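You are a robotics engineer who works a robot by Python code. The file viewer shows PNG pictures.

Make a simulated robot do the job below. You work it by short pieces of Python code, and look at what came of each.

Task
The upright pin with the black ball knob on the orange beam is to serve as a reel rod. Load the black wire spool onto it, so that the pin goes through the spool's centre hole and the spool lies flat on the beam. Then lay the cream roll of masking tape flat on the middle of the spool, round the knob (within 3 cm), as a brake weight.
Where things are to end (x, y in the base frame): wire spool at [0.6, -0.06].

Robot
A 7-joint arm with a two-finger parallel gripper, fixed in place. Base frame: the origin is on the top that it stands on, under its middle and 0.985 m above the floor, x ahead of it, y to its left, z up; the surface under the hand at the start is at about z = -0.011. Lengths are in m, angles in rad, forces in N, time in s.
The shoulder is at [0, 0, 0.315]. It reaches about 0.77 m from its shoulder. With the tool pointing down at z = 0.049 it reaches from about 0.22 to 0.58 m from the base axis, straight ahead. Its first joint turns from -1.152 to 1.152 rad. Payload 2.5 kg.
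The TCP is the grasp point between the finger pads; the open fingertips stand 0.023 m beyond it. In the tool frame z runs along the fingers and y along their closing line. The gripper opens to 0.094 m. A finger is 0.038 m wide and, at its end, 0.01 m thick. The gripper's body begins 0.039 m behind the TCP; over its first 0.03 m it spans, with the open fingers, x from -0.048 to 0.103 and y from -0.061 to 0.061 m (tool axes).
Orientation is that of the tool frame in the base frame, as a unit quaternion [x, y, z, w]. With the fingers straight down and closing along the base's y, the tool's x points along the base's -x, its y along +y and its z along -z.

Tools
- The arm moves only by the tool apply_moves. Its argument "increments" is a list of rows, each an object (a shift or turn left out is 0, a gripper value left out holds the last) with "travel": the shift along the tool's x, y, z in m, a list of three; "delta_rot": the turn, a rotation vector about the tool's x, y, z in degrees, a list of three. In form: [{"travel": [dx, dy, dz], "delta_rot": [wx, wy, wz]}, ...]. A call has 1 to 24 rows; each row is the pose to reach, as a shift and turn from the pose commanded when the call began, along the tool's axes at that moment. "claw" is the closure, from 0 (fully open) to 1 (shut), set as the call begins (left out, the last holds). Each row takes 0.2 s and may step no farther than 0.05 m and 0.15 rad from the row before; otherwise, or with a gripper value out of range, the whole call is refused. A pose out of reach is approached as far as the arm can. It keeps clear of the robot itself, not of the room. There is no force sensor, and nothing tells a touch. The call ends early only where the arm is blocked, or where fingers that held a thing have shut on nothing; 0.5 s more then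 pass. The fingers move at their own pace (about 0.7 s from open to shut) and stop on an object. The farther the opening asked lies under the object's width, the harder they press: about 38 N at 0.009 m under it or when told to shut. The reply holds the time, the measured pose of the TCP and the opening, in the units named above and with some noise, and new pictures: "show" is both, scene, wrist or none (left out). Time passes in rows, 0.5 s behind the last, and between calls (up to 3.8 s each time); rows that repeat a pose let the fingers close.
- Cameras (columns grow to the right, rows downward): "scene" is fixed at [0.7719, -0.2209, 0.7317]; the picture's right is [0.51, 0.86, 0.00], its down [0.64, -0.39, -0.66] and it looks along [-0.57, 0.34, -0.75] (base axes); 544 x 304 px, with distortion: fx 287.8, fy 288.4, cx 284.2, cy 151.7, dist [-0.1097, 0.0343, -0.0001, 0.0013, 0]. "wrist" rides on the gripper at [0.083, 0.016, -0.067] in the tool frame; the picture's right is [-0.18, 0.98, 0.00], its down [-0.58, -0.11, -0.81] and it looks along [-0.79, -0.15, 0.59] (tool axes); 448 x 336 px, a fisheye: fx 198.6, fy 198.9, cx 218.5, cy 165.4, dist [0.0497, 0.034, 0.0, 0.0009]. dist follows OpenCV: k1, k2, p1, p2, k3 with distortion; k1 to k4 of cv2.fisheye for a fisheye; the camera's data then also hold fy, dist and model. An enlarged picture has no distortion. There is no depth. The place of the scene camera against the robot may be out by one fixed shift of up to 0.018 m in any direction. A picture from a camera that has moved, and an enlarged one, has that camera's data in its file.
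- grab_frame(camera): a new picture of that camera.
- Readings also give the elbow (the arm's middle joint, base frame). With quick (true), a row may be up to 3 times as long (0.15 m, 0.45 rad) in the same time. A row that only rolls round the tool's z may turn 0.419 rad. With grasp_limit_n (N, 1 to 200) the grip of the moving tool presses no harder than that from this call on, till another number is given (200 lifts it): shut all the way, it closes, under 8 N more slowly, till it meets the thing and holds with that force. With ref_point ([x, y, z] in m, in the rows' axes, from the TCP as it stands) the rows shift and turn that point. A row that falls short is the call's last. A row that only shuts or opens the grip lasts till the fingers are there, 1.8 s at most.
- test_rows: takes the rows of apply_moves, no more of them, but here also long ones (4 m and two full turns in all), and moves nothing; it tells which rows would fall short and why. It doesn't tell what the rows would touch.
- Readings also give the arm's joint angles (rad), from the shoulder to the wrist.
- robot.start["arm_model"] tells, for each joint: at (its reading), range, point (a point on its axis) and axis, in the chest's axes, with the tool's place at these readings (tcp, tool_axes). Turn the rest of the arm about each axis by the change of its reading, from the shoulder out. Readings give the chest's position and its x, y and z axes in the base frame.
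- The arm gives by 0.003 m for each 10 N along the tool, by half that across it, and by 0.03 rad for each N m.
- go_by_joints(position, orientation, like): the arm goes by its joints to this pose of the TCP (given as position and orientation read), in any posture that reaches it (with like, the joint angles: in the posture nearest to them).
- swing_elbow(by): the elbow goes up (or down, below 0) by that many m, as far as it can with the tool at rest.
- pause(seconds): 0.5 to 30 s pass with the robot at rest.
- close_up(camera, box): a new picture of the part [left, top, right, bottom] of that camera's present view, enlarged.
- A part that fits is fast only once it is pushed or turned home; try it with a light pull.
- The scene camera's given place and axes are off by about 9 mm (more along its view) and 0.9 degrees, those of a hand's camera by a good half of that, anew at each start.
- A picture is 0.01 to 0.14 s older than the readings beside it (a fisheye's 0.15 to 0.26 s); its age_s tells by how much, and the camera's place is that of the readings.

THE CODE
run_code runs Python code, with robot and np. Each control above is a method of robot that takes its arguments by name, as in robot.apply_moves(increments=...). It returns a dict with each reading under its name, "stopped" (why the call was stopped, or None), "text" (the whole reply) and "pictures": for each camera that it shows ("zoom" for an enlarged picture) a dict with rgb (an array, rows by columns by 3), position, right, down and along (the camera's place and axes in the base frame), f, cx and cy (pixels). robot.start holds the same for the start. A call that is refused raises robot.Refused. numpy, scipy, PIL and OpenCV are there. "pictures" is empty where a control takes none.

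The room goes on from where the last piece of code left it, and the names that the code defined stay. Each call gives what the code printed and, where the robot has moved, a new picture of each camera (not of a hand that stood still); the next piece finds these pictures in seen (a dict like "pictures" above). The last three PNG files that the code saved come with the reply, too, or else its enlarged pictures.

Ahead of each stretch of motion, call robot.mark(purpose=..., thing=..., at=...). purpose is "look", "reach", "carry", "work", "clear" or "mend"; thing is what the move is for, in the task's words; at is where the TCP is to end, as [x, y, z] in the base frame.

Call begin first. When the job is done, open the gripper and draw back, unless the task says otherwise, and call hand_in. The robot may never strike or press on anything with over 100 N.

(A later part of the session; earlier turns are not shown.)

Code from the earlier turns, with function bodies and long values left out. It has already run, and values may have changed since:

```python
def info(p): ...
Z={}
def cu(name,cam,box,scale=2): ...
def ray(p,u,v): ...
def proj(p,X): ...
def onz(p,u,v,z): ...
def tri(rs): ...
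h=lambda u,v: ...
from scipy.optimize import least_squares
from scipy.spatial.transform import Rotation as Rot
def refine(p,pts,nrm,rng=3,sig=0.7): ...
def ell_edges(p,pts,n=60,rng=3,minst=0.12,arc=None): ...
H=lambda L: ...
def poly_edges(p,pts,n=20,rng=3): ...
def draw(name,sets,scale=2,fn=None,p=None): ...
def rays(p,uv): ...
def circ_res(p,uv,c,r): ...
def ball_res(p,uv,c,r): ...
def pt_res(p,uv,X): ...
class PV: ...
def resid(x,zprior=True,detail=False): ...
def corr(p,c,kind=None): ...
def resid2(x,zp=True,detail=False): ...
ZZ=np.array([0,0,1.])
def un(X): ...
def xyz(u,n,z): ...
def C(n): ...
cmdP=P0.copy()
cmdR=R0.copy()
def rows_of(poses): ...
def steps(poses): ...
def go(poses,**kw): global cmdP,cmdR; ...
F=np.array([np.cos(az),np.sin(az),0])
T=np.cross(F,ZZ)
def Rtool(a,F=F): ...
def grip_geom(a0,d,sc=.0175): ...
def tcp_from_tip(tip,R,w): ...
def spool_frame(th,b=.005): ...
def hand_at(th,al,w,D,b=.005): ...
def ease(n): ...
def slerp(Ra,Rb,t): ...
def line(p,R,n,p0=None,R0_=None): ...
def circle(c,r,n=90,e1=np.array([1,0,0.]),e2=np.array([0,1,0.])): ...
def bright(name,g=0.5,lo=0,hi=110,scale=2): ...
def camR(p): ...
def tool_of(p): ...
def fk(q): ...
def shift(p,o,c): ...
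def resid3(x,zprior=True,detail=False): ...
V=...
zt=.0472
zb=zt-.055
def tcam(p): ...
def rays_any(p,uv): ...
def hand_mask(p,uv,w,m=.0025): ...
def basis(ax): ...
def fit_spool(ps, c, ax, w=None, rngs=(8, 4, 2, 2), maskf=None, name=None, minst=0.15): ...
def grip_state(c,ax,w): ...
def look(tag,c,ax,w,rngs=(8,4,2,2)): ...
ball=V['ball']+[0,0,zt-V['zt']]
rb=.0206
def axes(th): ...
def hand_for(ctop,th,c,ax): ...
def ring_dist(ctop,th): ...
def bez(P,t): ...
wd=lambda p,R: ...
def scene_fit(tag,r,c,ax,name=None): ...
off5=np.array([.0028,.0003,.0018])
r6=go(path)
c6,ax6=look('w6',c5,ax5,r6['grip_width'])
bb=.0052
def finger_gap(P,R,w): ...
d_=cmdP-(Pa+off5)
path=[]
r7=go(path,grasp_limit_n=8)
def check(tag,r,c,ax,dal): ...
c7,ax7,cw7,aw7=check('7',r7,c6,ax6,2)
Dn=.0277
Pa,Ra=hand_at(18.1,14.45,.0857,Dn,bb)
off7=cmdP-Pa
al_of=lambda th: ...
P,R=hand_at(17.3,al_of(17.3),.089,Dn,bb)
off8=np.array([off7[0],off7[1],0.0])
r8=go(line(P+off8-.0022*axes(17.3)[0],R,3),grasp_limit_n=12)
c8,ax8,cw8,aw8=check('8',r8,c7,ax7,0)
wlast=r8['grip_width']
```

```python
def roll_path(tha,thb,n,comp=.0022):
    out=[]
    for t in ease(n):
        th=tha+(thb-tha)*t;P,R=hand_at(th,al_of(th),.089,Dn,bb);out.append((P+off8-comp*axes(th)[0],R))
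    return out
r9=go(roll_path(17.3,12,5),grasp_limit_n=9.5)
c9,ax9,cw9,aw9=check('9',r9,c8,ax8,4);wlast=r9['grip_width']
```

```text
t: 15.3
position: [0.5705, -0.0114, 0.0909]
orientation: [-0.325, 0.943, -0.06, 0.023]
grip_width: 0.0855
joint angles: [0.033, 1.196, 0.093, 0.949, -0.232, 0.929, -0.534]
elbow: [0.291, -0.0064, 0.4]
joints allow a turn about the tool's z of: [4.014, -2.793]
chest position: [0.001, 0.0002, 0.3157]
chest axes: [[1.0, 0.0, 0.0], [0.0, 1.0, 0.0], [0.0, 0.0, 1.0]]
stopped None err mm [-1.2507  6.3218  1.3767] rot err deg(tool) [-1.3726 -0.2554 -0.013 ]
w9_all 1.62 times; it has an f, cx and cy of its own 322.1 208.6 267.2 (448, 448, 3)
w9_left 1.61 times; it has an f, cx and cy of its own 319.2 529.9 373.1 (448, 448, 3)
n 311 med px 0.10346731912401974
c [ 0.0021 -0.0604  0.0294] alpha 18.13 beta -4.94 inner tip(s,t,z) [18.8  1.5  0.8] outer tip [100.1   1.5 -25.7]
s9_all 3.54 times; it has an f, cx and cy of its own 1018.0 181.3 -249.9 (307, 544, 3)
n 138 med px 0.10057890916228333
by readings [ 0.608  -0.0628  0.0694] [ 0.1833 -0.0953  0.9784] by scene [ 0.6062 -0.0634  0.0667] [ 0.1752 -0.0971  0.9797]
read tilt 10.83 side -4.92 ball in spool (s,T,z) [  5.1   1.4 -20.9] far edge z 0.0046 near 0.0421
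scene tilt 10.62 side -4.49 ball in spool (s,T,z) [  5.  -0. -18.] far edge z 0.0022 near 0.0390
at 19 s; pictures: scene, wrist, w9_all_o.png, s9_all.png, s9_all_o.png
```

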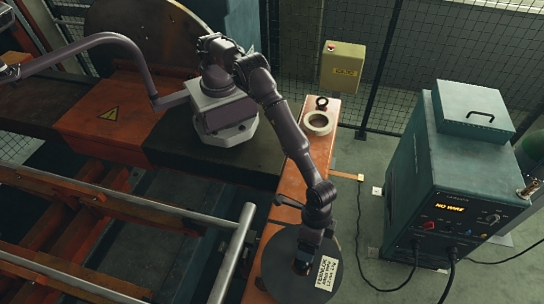

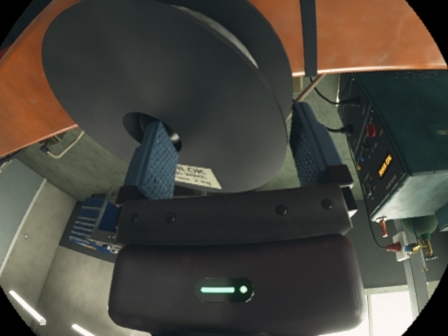

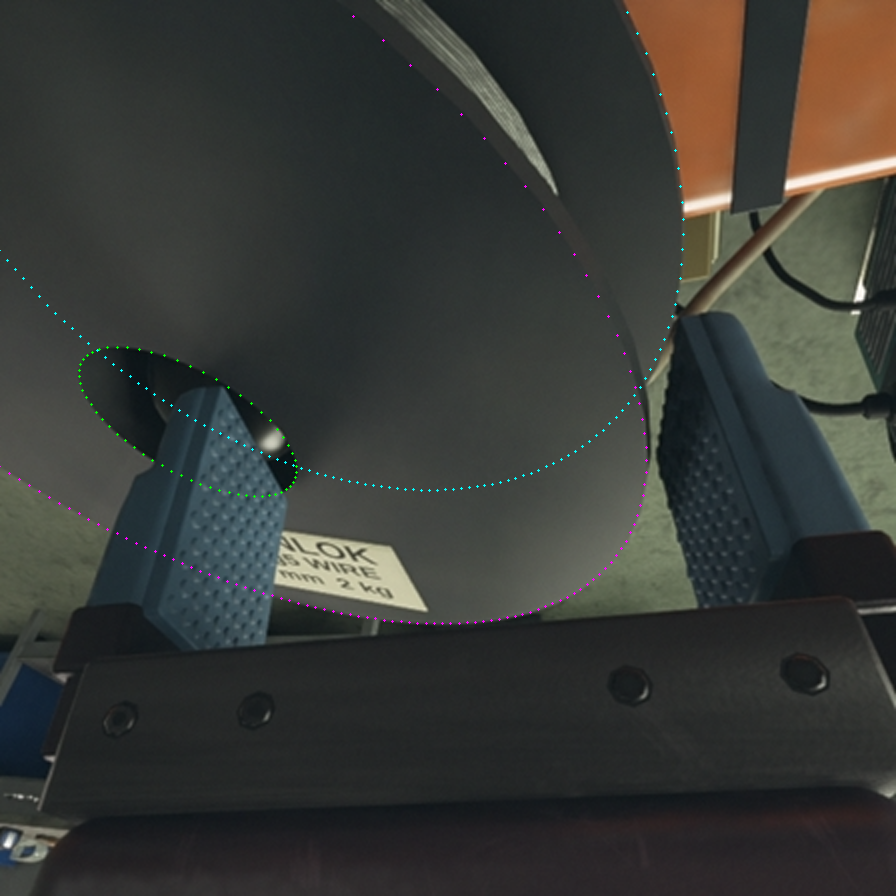

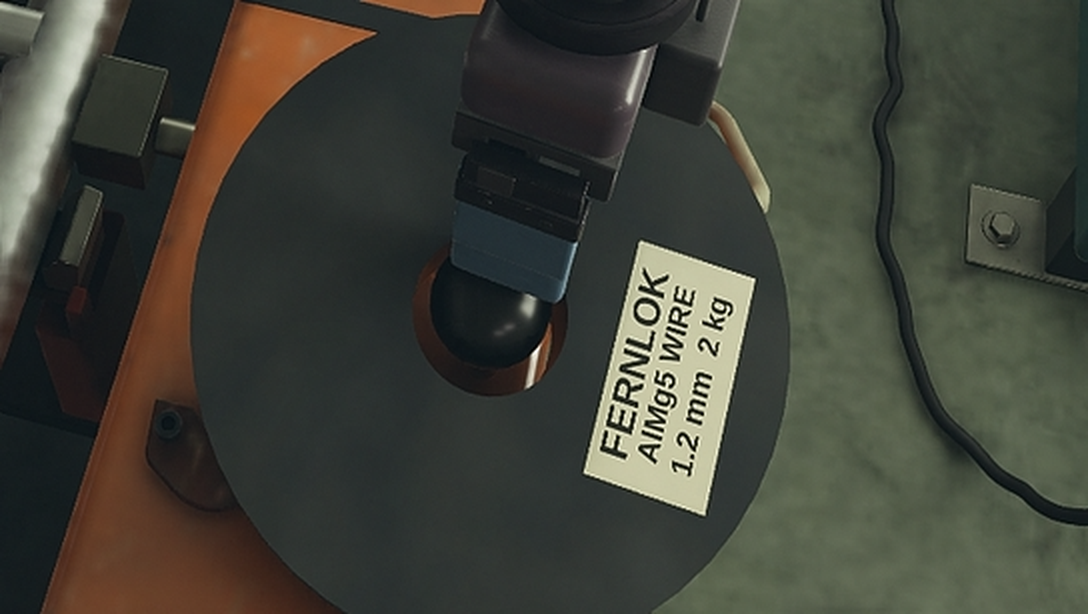

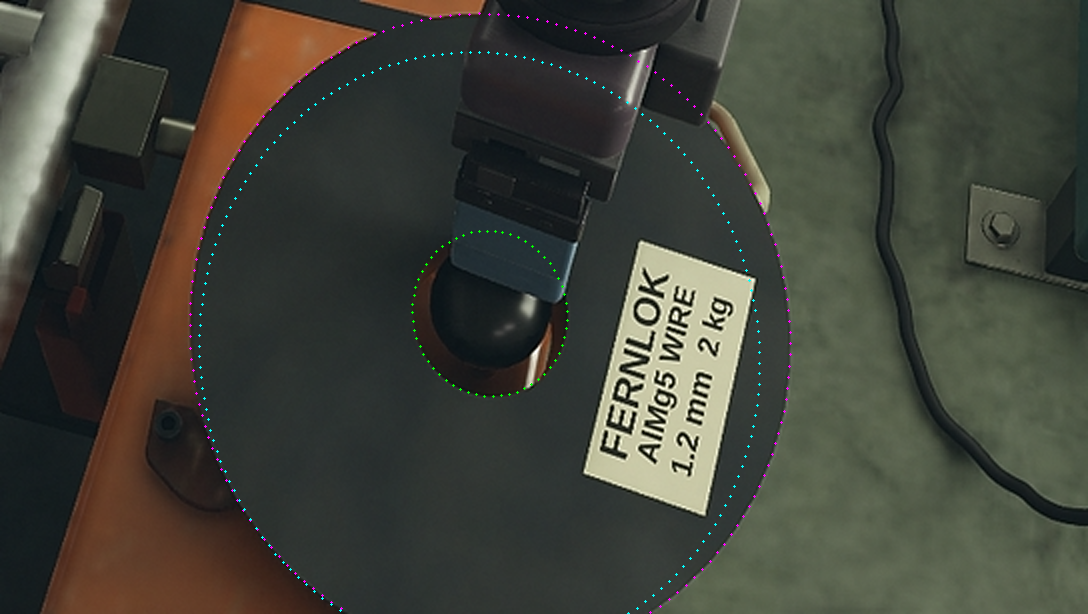

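```python
c9,ax9=look('w9',c9,ax9,r9['grip_width'])
es_=np.array([0,1,0.]);Dnow=-((np.array([0,r9['grip_width']/2,.023])-c9)@ax9);print(Dnow)
assert Dnow>.021
th_end=np.degrees((Dn-Dnow+.0005)/.2)
path=roll_path(12,th_end,10,comp=.0028)
path=[(p+.0025*T*min(1,(i+1)/5),R) for i,(p,R) in enumerate(path)]
r10=go(path,grasp_limit_n=10)
c10,ax10,cw10,aw10=check('10',r10,c9,ax9,13);wlast=r10['grip_width']
```

```text
w9_all 1.62 times; it has an f, cx and cy of its own 322.1 208.6 267.2 (448, 448, 3)
w9_left 1.61 times; it has an f, cx and cy of its own 319.2 529.9 373.1 (448, 448, 3)
n 308 med px 0.1036581941722442
c [ 0.0017 -0.0604  0.0292] alpha 17.99 beta -5.16 inner tip(s,t,z) [18.8  1.1  0.6] outer tip [100.1   1.1 -25.7]
0.02568744541648298
t: 26.6
position: [0.5575, 0.0005, 0.0667]
orientation: [-0.314, 0.911, -0.252, 0.091]
grip_width: 0.0794
joint angles: [-0.305, 1.164, -0.286, 1.257, -0.45, 0.527, -0.073]
elbow: [0.2774, 0.0798, 0.4102]
joints allow a turn about the tool's z of: [4.014, -3.316]
chest position: [0.001, 0.0002, 0.3157]
chest axes: [[1.0, 0.0, -0.0001], [0.0, 1.0, 0.0], [0.0001, 0.0, 1.0]]
stopped None err mm [-2.9721  7.8466  1.4237] rot err deg(tool) [-1.411  -0.4495  0.0951]
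w10_all 1.62 times; it has an f, cx and cy of its own 322.1 208.6 267.2 (448, 448, 3)
w10_left 1.61 times; it has an f, cx and cy of its own 319.2 529.9 373.1 (448, 448, 3)
n 319 med px 0.1074562347831039
c [ 0.0017 -0.0597  0.0491] alpha 28.65 beta -0.15 inner tip(s,t,z) [30.1  1.6 13.3] outer tip [ 99.7   1.6 -24.7]
s10_all 3.54 times; it has an f, cx and cy of its own 1018.0 181.3 -249.9 (307, 544, 3)
n 175 med px 0.112631156579673
by readings [ 0.6035 -0.0606  0.0554] [-0.0303  0.0292  0.9991] by scene [ 0.6031 -0.0617  0.0518] [-0.0288  0.0291  0.9992]
read tilt -2.39 side 0.34 ball in spool (s,T,z) [ 4.6  1.  -5.1] far edge z 0.0124 near 0.0041
scene tilt -2.33 side 0.27 ball in spool (s,T,z) [ 5.1  0.1 -1.5] far edge z 0.0087 near 0.0006
at 30 s; pictures: scene, wrist, w10_all_o.png, s10_all.png, s10_all_o.png
```

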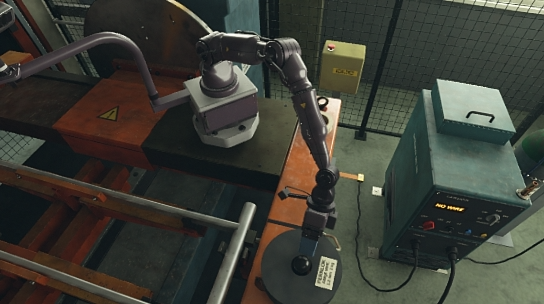

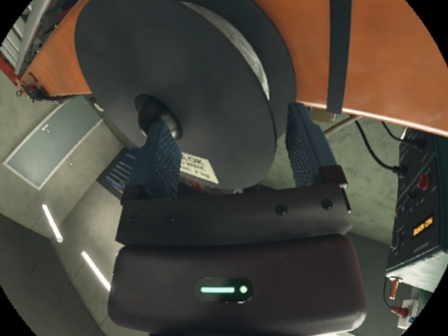

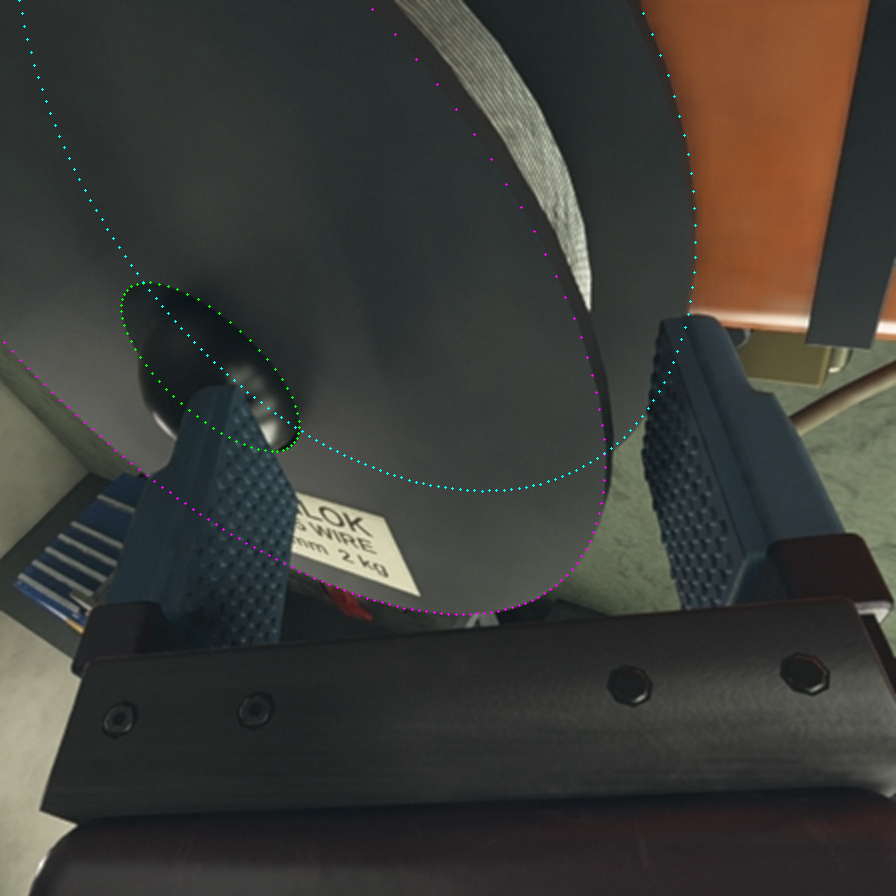

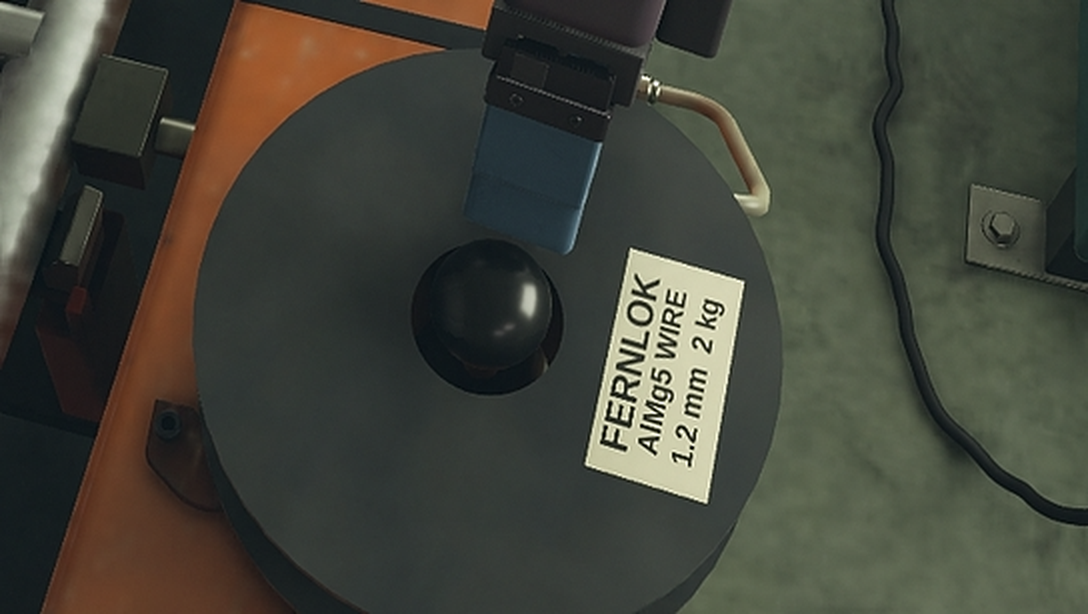

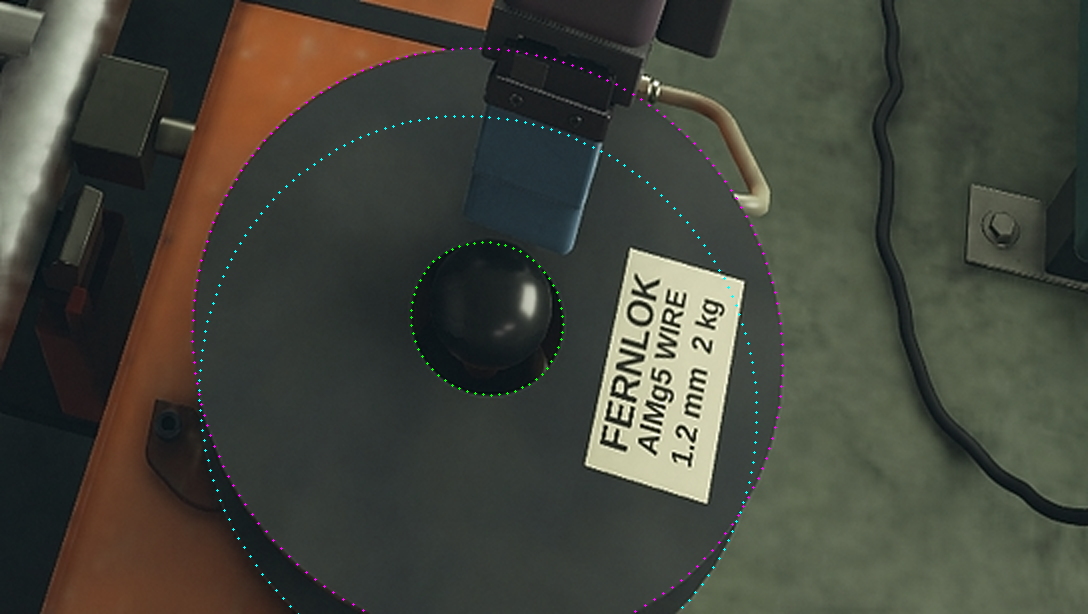

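```python
Pa=cmdP.copy();Ra=cmdR.copy()
Pb=Pa-.045*F+.055*ZZ
robot.mark(purpose='clear',thing='black wire spool',at=[float(x) for x in Pb])
back=[(.0015,0),(.004,0),(.0075,0),(.012,.002),(.019,.011),(.029,.027),(.039,.044),(.045,.055)]
a_now=al_of(th_end)-th_end
path=[(Pa-b*F+z*ZZ,Rtool(a_now-8*z/.055)) for b,z in back]
r11=go(path,claw=1-.080/.094)
cu('s11_all','scene',[262,222,356,304])
def mf11(p,uv): return (uv[:,1]<60)&(uv[:,0]>220)
cw11,aw11=fit_spool([C('s11_all')],cw10-[0,0,.002],(aw10+ZZ)/2,maskf=mf11,rngs=(6,4,2,2),name='s11_all');print(cw11,aw11,np.degrees(np.arccos(aw11[2])),zt)
cu('s11_tape','scene',[290,90,350,146])
```

```text
t: 33.2
position: [0.5336, 0.0275, 0.121]
orientation: [-0.319, 0.923, -0.202, 0.068]
grip_width: 0.0801
joint angles: [-0.284, 0.97, -0.18, 1.372, -0.393, 0.648, -0.173]
elbow: [0.252, 0.0691, 0.4617]
joints allow a turn about the tool's z of: [4.014, -3.142]
chest position: [0.001, 0.0002, 0.3157]
chest axes: [[1.0, 0.0, 0.0], [0.0, 1.0, 0.0], [0.0, 0.0, 1.0]]
stopped None err mm [ 0.8327 -0.6139  0.7237] rot err deg(tool) [ 0.1383  0.1374 -0.1613]
s11_all 3.54 times; it has an f, cx and cy of its own 1018.0 181.3 -249.9 (307, 544, 3)
n 190 med px 0.11469185280181893
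[ 0.6031 -0.0616  0.0518] [-0.0288  0.0305  0.9991] 2.401078302328985 0.0472
s11_tape 5.44 times; it has an f, cx and cy of its own 1566.1 75.4 338.1 (307, 544, 3)
at 33 s; pictures: scene, wrist, s11_all.png, s11_all_o.png, s11_tape.png
```

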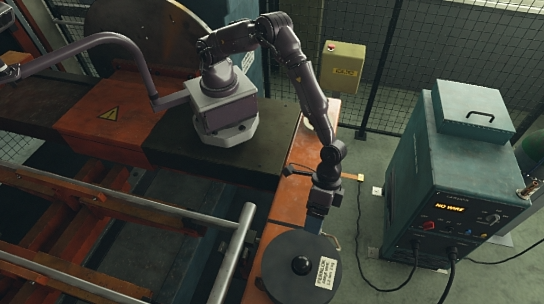

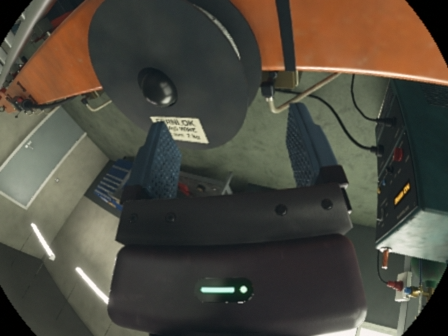

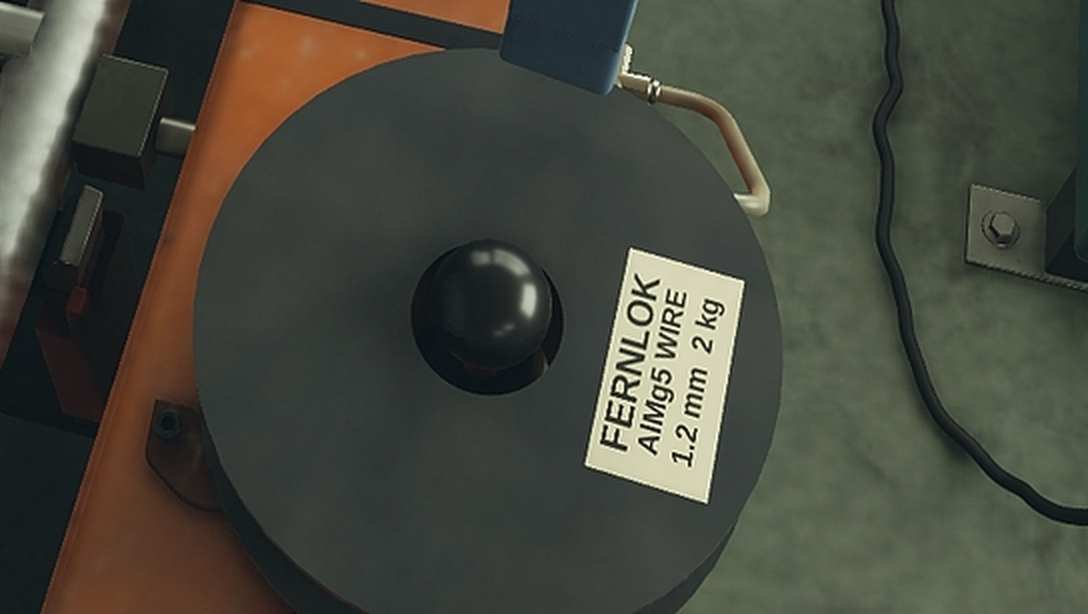

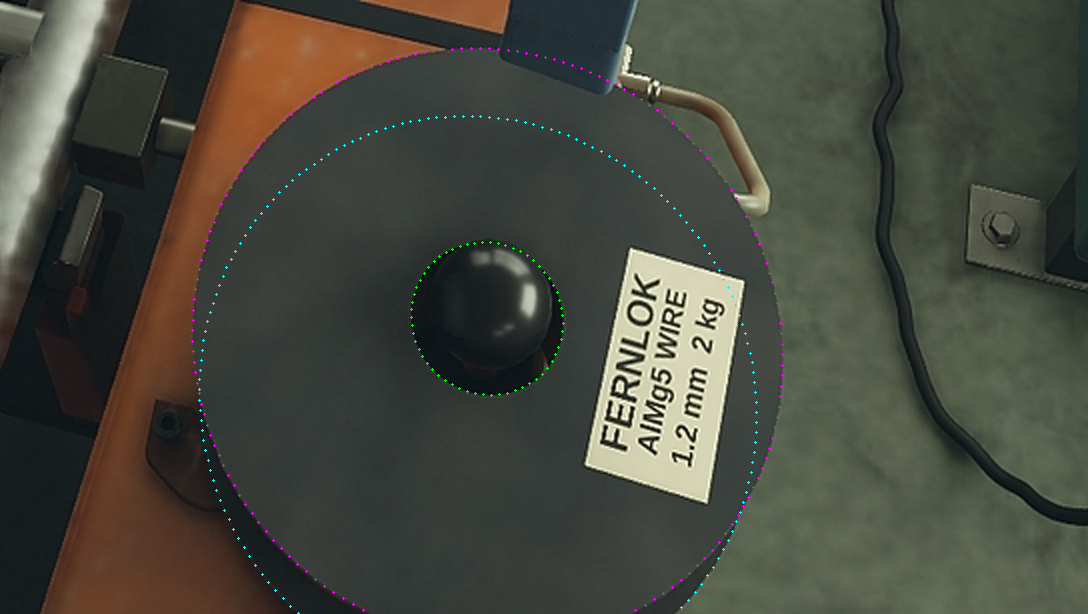

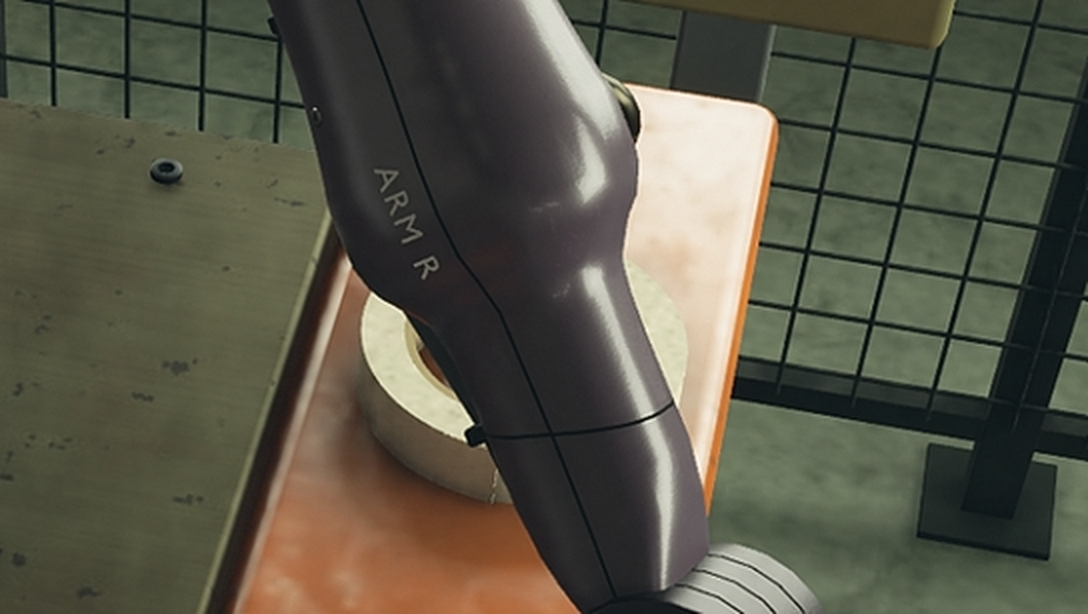

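```python
P=np.array(r11['position']);R=tool_of(seen['wrist'])[1]
c11,ax11=look('w11',R.T@(cw11+[0,0,.002]-P),R.T@aw11,.08);print(P+R@c11,R@ax11)
cu('w11_edge','wrist',[200,0,310,120]);
print('bracket corner',un(V['p_c1']),'beam',V['zb'],'spool underside there',cw11[2]-.055-((V['p_c1']-cw11)[:2]@aw11[:2]))
p=C('s_tape2');eb=onz(p,*h(589,200),zb+.004);print('eyebolt',eb,un(eb))
def Faz(a): return np.array([np.cos(np.radians(a)),np.sin(np.radians(a)),0])
F2=Faz(40);Rt=Rtool(0,F2);tp=np.r_[V['tp'],0];tz=zb+.0247
Pt=tp-.0445*F2+(tz-.0145+.023)*ZZ+np.array([.0005,.0005,.002]);print(Pt,un(Pt))
ctrl=[cmdP.copy(),cmdP+(Pt-cmdP)*[.4,.4,0]+.01*ZZ,Pt+.12*ZZ,Pt+.07*ZZ,Pt]
Ra=cmdR.copy()
path_t=[(bez(ctrl,t),slerp(Ra,Rt,(lambda k:k*(2-k))(min(1,t/.8)))) for t in ease(19)]
print(steps(path_t).max(0));print(np.array([un(p) for p,_ in path_t]));print(robot.test_rows(increments=rows_of(path_t))['text'])
```

```text
w11_all 1.62 times; it has an f, cx and cy of its own 322.1 208.6 267.2 (448, 448, 3)
w11_left 1.61 times; it has an f, cx and cy of its own 319.2 529.9 373.1 (448, 448, 3)
n 477 med px 0.11186711905884718
c [-0.0007 -0.0757  0.1069] alpha 22.10 beta 0.36 inner tip(s,t,z) [64.6 -0.1 64.3] outer tip [138.8  -0.1  34.2]
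[ 0.6039 -0.0613  0.0552] [-0.0287  0.0312  0.9991]
w11_edge 2.63 times; it has an f, cx and cy of its own 521.5 95.9 569.0 (448, 448, 3)
bracket corner [ 0.5078  0.3244 -0.0034] beam -0.007234398673744571 spool underside there -0.001571731305982354
eyebolt [ 0.1095  0.3621 -0.0038] [-0.1786  0.3335 -0.0038]
[0.1428 0.2685 0.0274] [-0.0889  0.2908  0.0274]
[0.0538 0.1994]
[[ 0.3511  0.3952  0.1206]
 [ 0.3343  0.3913  0.1215]
 [ 0.3071  0.3848  0.1231]
 [ 0.2704  0.3761  0.125 ]
 [ 0.2256  0.3655  0.127 ]
 [ 0.1754  0.3535  0.1286]
 [ 0.1231  0.3411  0.1291]
 [ 0.0722  0.3291  0.1278]
 [ 0.0262  0.3181  0.1242]
 [-0.0125  0.309   0.1179]
 [-0.0424  0.3019  0.109 ]
 [-0.0635  0.2969  0.0977]
 [-0.0768  0.2937  0.0847]
 [-0.0841  0.292   0.071 ]
 [-0.0874  0.2912  0.0576]
 [-0.0886  0.2909  0.0455]
 [-0.0889  0.2908  0.0359]
 [-0.0889  0.2908  0.0296]
 [-0.0889  0.2908  0.0274]]
every row is in reach
at 33 s; pictures: scene, wrist, w11_left.png, w11_all_o.png, w11_edge.png
```

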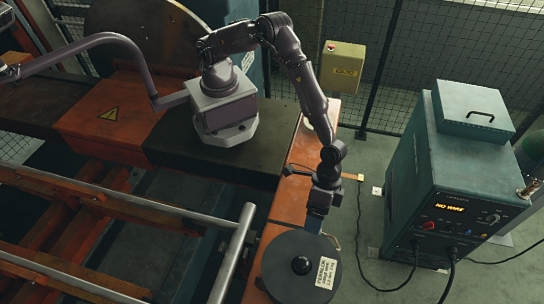

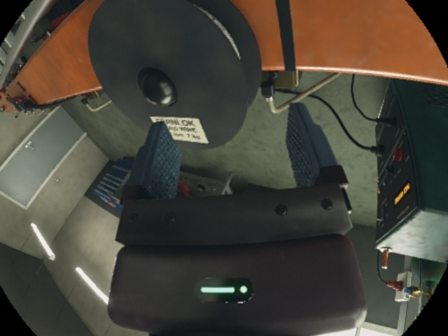

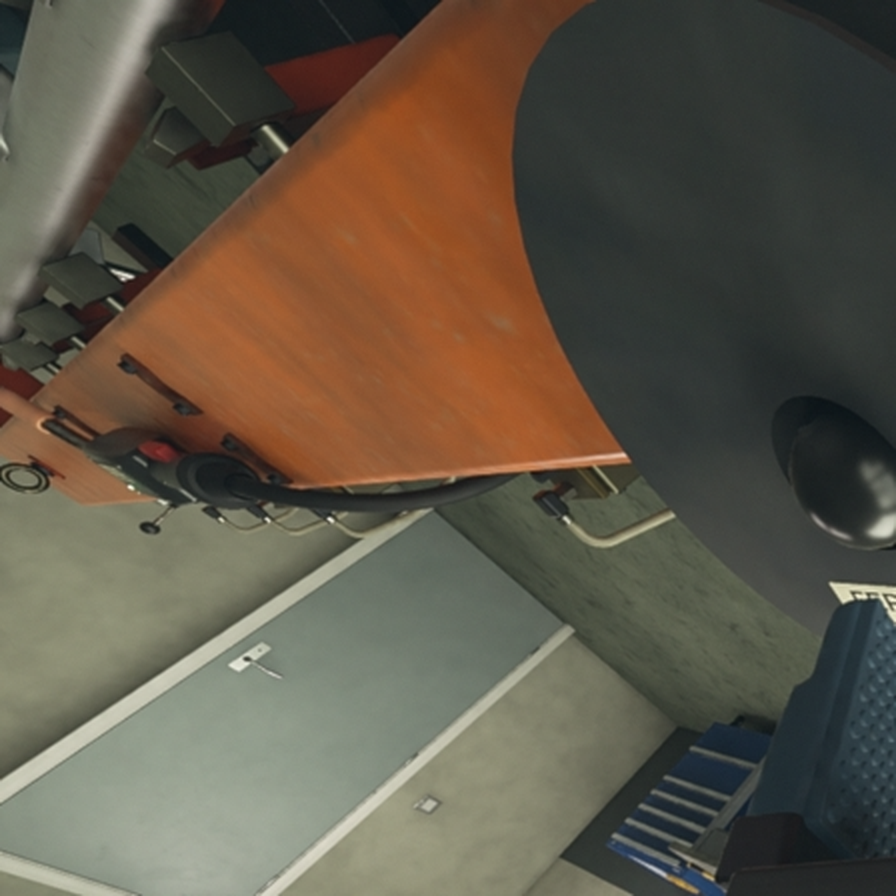

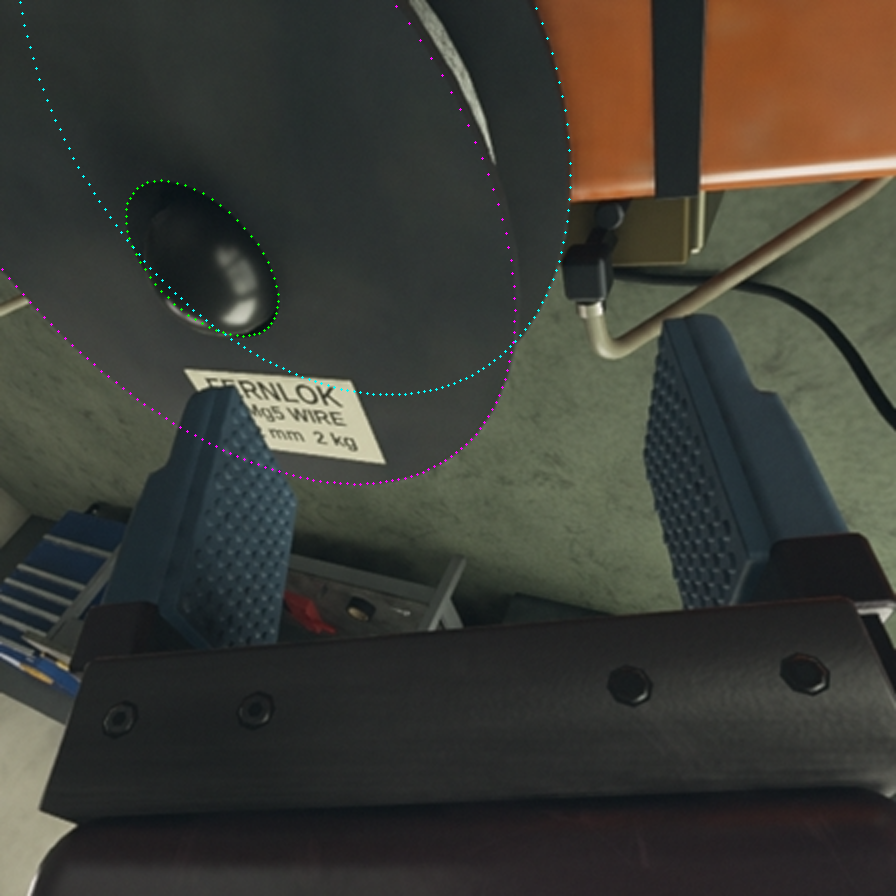

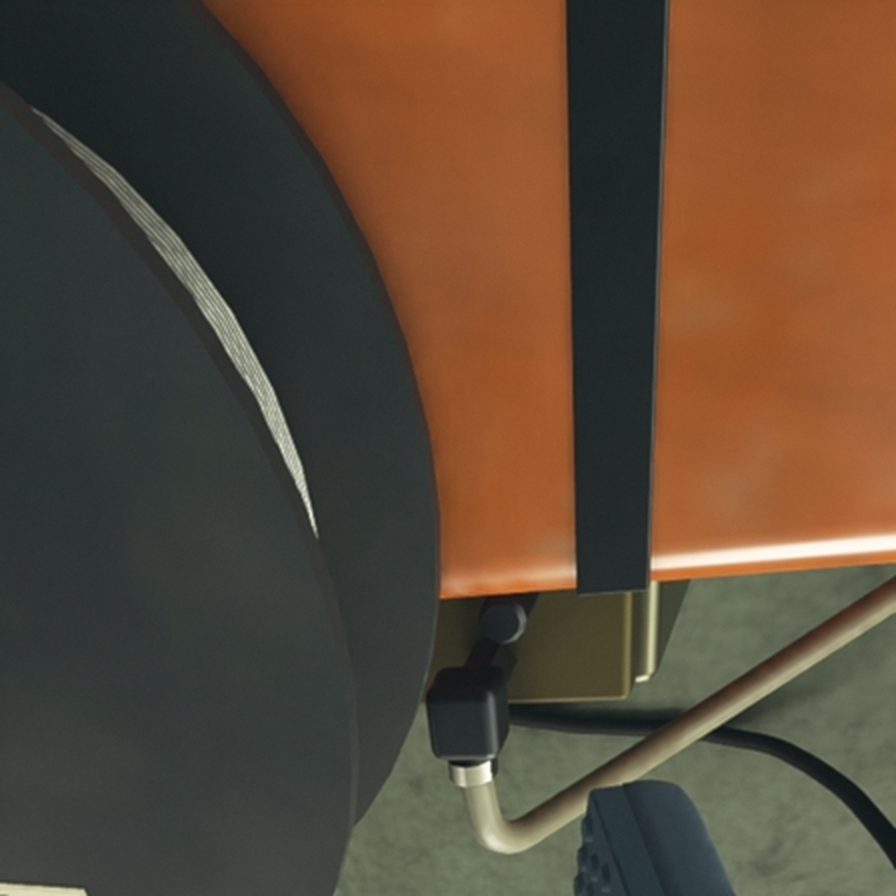

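```python
sm=lambda k:0.5*k+0.5*k*k*(3-2*k)
path_t=[(bez(ctrl,t),slerp(Ra,Rt,sm(min(1,t/.85)))) for t in ease(23)]
print(steps(path_t).max(0))
if steps(path_t)[:,1].max()>.148:
    path_t=[(bez(ctrl,t),slerp(Ra,Rt,min(1,t/.88))) for t in ease(23)];print(steps(path_t).max(0))
robot.mark(purpose='reach',thing='cream roll of masking tape',at=[float(x) for x in Pt])
r12=go(path_t,claw=1-.052/.094,grasp_limit_n=20)
cu('w12_all','wrist',[110,60,340,230]);cu('s12_tape','scene',[285,90,345,146])
```

```text
[0.0443 0.1566]
[0.0443 0.1221]
t: 38.1
position: [0.1424, 0.2697, 0.0417]
orientation: [0.907, -0.42, 0.009, -0.012]
grip_width: 0.0519
joint angles: [-0.967, 0.798, 0.134, 2.213, -0.803, 0.159, -0.421]
elbow: [0.1295, 0.1928, 0.5074]
joints allow a turn about the tool's z of: [4.189, -2.967]
chest position: [0.001, 0.0002, 0.3157]
chest axes: [[1.0, 0.0, 0.0], [0.0, 1.0, 0.0], [0.0, 0.0, 1.0]]
stopped in row 23: the arm was blocked; the commanded pose is now the measured one
stopped stopped in row 23: the arm was blocked; the commanded pose is now the measured one err mm [-0.3522  1.1739 14.3   ] rot err deg(tool) [ 1.6828  0.3537 -0.3056]
w12_all 1.62 times; it has an f, cx and cy of its own 322.1 208.6 267.2 (448, 448, 3)
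s12_tape 5.44 times; it has an f, cx and cy of its own 1566.1 102.8 338.1 (307, 544, 3)
at 38 s; pictures: scene, wrist, w12_all.png, s12_tape.png
```

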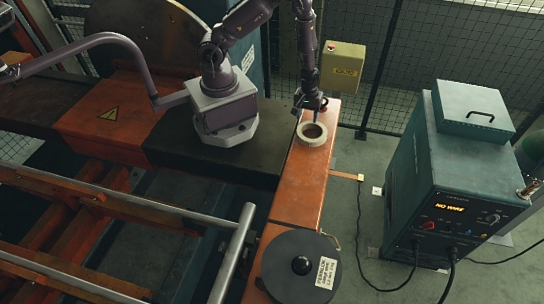

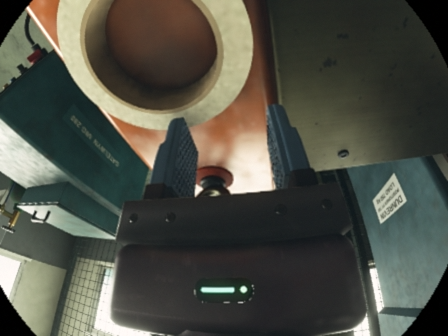

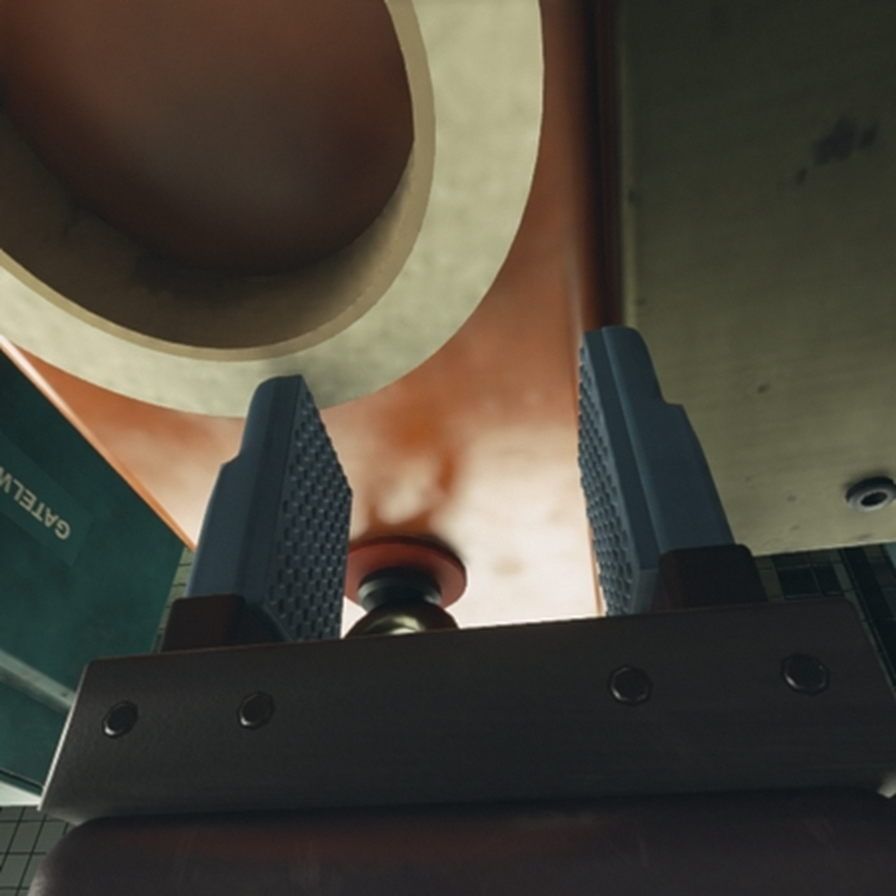

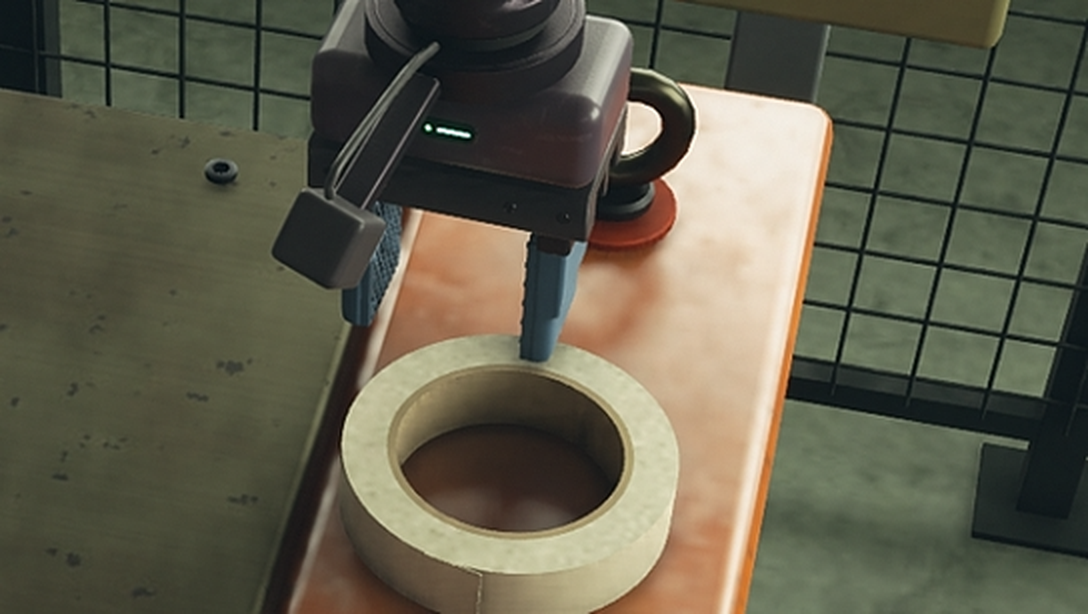

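```python
Pm,Rm=tool_of(seen['wrist']);print(Pm,r12['position'],fk(r12['joint angles'])[0],np.degrees(Rot.from_matrix(Rt.T@Rm).as_rotvec()),np.degrees(Rot.from_matrix(Rt.T@fk(r12['joint angles'])[1]).as_rotvec()))
def fit_tape(p,c,ax=ZZ,rngs=(10,5,2,2),maskf=None,fixz=True,name=None):
    c=np.array(c,float);e1,e2,ax=basis(np.array(ax,float))
    t=np.linspace(0,2*np.pi,90,endpoint=False);rad=np.cos(t)[:,None]*e1+np.sin(t)[:,None]*e2;tan=-np.sin(t)[:,None]*e1+np.cos(t)[:,None]*e2
    for rng in rngs:
        X=c+.0561*rad;ok=(X-p['position'])@p['along']>.01;X=X[ok];uv=proj(p,X);tv=proj(p,X+1e-4*tan[ok])-uv;nn=np.stack([-tv[:,1],tv[:,0]],1);nn/=np.linalg.norm(nn,axis=1)[:,None]
        k=(uv[:,0]>0)&(uv[:,1]>0)&(uv[:,0]<p['rgb'].shape[1])&(uv[:,1]<p['rgb'].shape[0]);uv,nn=uv[k],nn[k]
        if maskf: k=~maskf(p,uv);uv,nn=uv[k],nn[k]
        e,st=refine(p,uv,nn,rng);d=rays_any(p,e[st>.2]);o=p['position']
        def rs(x):
            cc=c+x[0]*e1+x[1]*e2+x[2]*ax;tt=((cc-o)@ax)/(d@ax)
            return np.r_[(np.linalg.norm(o+d*tt[:,None]-cc,axis=1)-.0561)/tt*p['f'],x[2]*(1e5 if fixz else 1)]
        so=least_squares(rs,np.zeros(3),loss='cauchy',f_scale=max(.7,rng/3),x_scale=.01);c=c+so.x[0]*e1+so.x[1]*e2+so.x[2]*ax
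    print('n',len(so.fun),'med',np.median(np.abs(so.fun)))
    if name: draw(name,[proj(p,circle(c,.0561,90,e1,e2)),proj(p,circle(c,.0378,90,e1,e2))],p=p)
    return c
cu('s12_tape','scene',[285,98,345,154]);cu('w12_t','wrist',[60,0,260,140])
p=C('s12_tape');g=onz(C('s12_tape'),*h(510,452-87),tz)
ct_s=fit_tape(p,g,name='s12_tape');print(ct_s,un(ct_s),'moved',un(ct_s)-un(tp+tz*ZZ))
ct_t=fit_tape(tcam(seen['wrist']),Rm.T@(ct_s-Pm),Rm.T@ZZ,maskf=lambda p,uv:hand_mask(p,uv,.052),fixz=False,name='wr12');print(ct_t,Pm+Rm@ct_t)
draw('s11_tape',[proj(C('s11_tape'),circle(tp+tz*ZZ,.0561))])
```

```text
[0.1434 0.2663 0.0412] [0.1424, 0.2697, 0.0417] [0.1429 0.2692 0.0419] [ 1.6799  0.4893 -0.2704] [ 1.6584  0.5069 -0.392 ]
s12_tape 5.45 times; it has an f, cx and cy of its own 1568.6 102.7 294.5 (307, 544, 3)
w12_t 1.54 times; it has an f, cx and cy of its own 305.2 368.5 435.7 (448, 448, 3)
n 83 med 0.15346502976252724
[0.2091 0.2451 0.0169] [-0.0254  0.3212  0.0169] moved [ 0.0596 -0.0133  0.    ]
n 53 med 0.12881711693044193
[ 0.0622 -0.0349  0.0264] [0.211  0.2417 0.0164]
at 38 s; pictures: s12_tape_o.png, wr12_o.png, s11_tape_o.png
```

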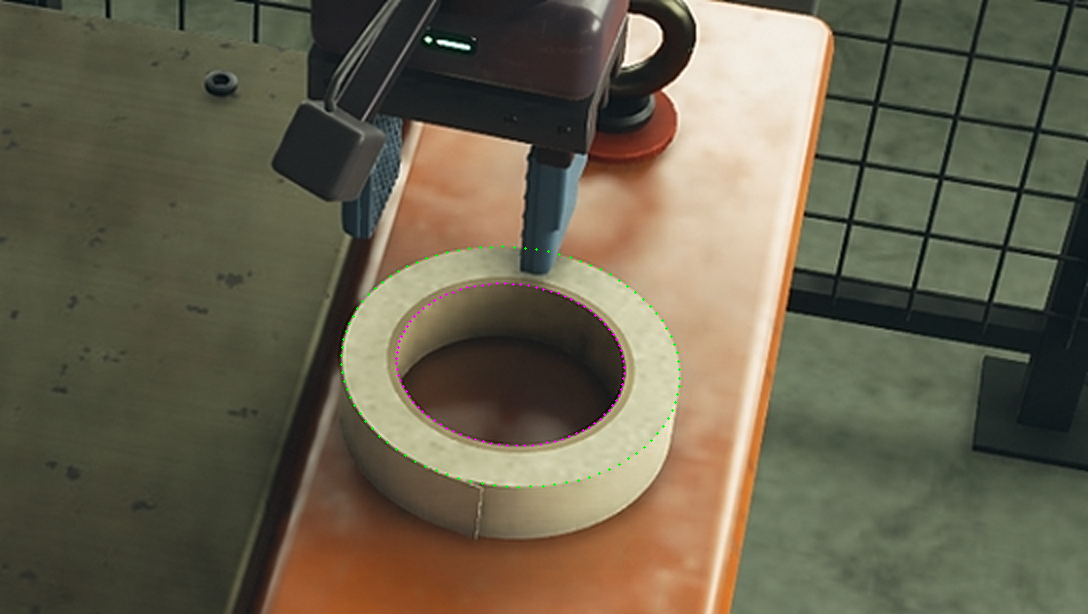

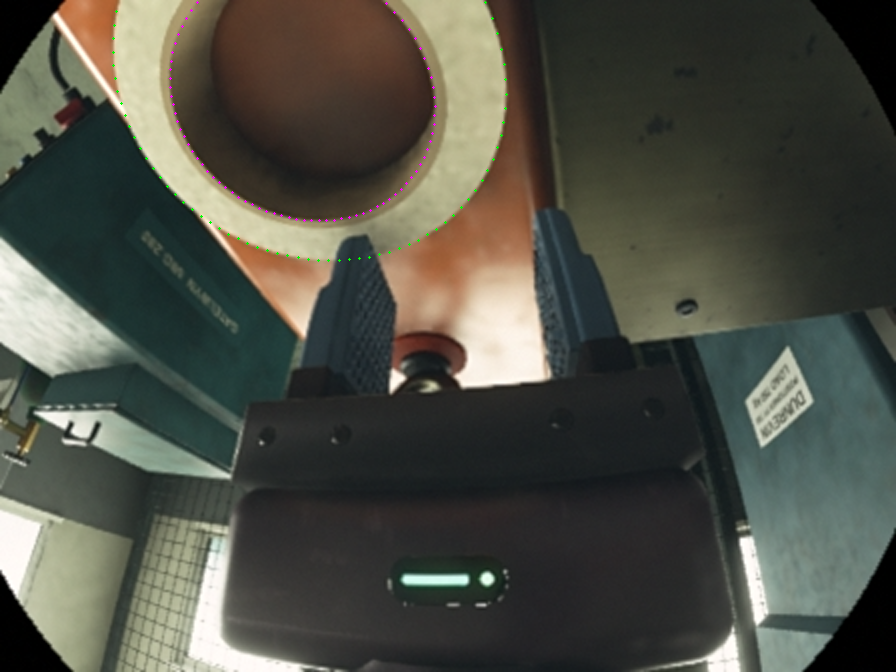

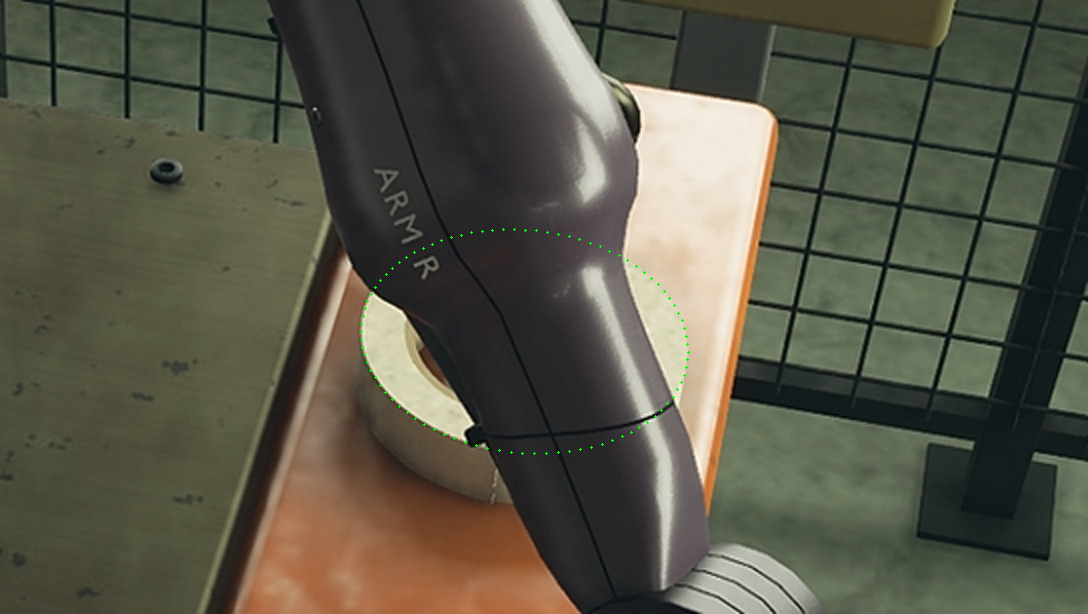

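```python
cmdP=np.array([.1427,.2690,.0417]);cmdR=Rm.copy()
ctw=cmdP+Rm@ct_t;F2=Faz(25);Rt=Rtool(0,F2)
Pt=ctw-.0445*F2+(.023-.015)*ZZ;print(ctw,Pt)
robot.mark(purpose='mend',thing='cream roll of masking tape',at=[float(x) for x in Pt])
Pab=Pt+.027*ZZ;ctrl=[cmdP.copy(),cmdP+.028*ZZ,Pab+.012*ZZ,Pab];Ra=cmdR.copy()
path=[(bez(ctrl,t),slerp(Ra,Rt,t*t*(3-2*t))) for t in ease(7)];print(steps(path).max(0))
r13=go(path)
def tape_in_hand(r,guess_w,name):
    pw=robot.grab_frame(camera='wrist')['pictures']['wrist'];Rw=tool_of(pw)[1]
    c=fit_tape(tcam(pw),Rw.T@(guess_w-np.array(r['position'])),Rw.T@ZZ,maskf=lambda p,uv:hand_mask(p,uv,r['grip_width']),fixz=False,name=name,rngs=(6,4,2,2))
    return c,Rw
ct13,R13=tape_in_hand(r13,ctw,'wr13');print(ct13,np.array(r13['position'])+R13@ct13)
cu('s13_tape','scene',[285,98,345,154]);print(fit_tape(C('s13_tape'),ct_s,rngs=(3,2),name='s13_tape'))
```

```text
[0.2103 0.2444 0.0169] [0.1699 0.2256 0.0249]
[0.0161 0.0843]
t: 39.8
position: [0.1695, 0.2266, 0.0521]
orientation: [0.843, -0.538, -0.001, 0.002]
grip_width: 0.0522
joint angles: [-0.78, 0.744, 0.15, 2.292, -0.719, 0.152, -0.401]
elbow: [0.1569, 0.1589, 0.5159]
joints allow a turn about the tool's z of: [4.887, -3.142]
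chest position: [0.001, 0.0002, 0.3157]
chest axes: [[1.0, 0.0, 0.0], [0.0, 1.0, 0.0], [0.0, 0.0, 1.0]]
stopped None err mm [-0.4328  1.0328  0.2207] rot err deg(tool) [-0.2548  0.0265  0.0918]
n 70 med 0.1504356886523298
[ 0.0002 -0.0452  0.034 ] [0.2105 0.2453 0.018 ]
s13_tape 5.45 times; it has an f, cx and cy of its own 1568.6 102.7 294.5 (307, 544, 3)
n 81 med 0.1280927116031757
[0.2091 0.2451 0.0169]
at 40 s; pictures: scene, wrist, wr13_o.png, s13_tape.png, s13_tape_o.png
```

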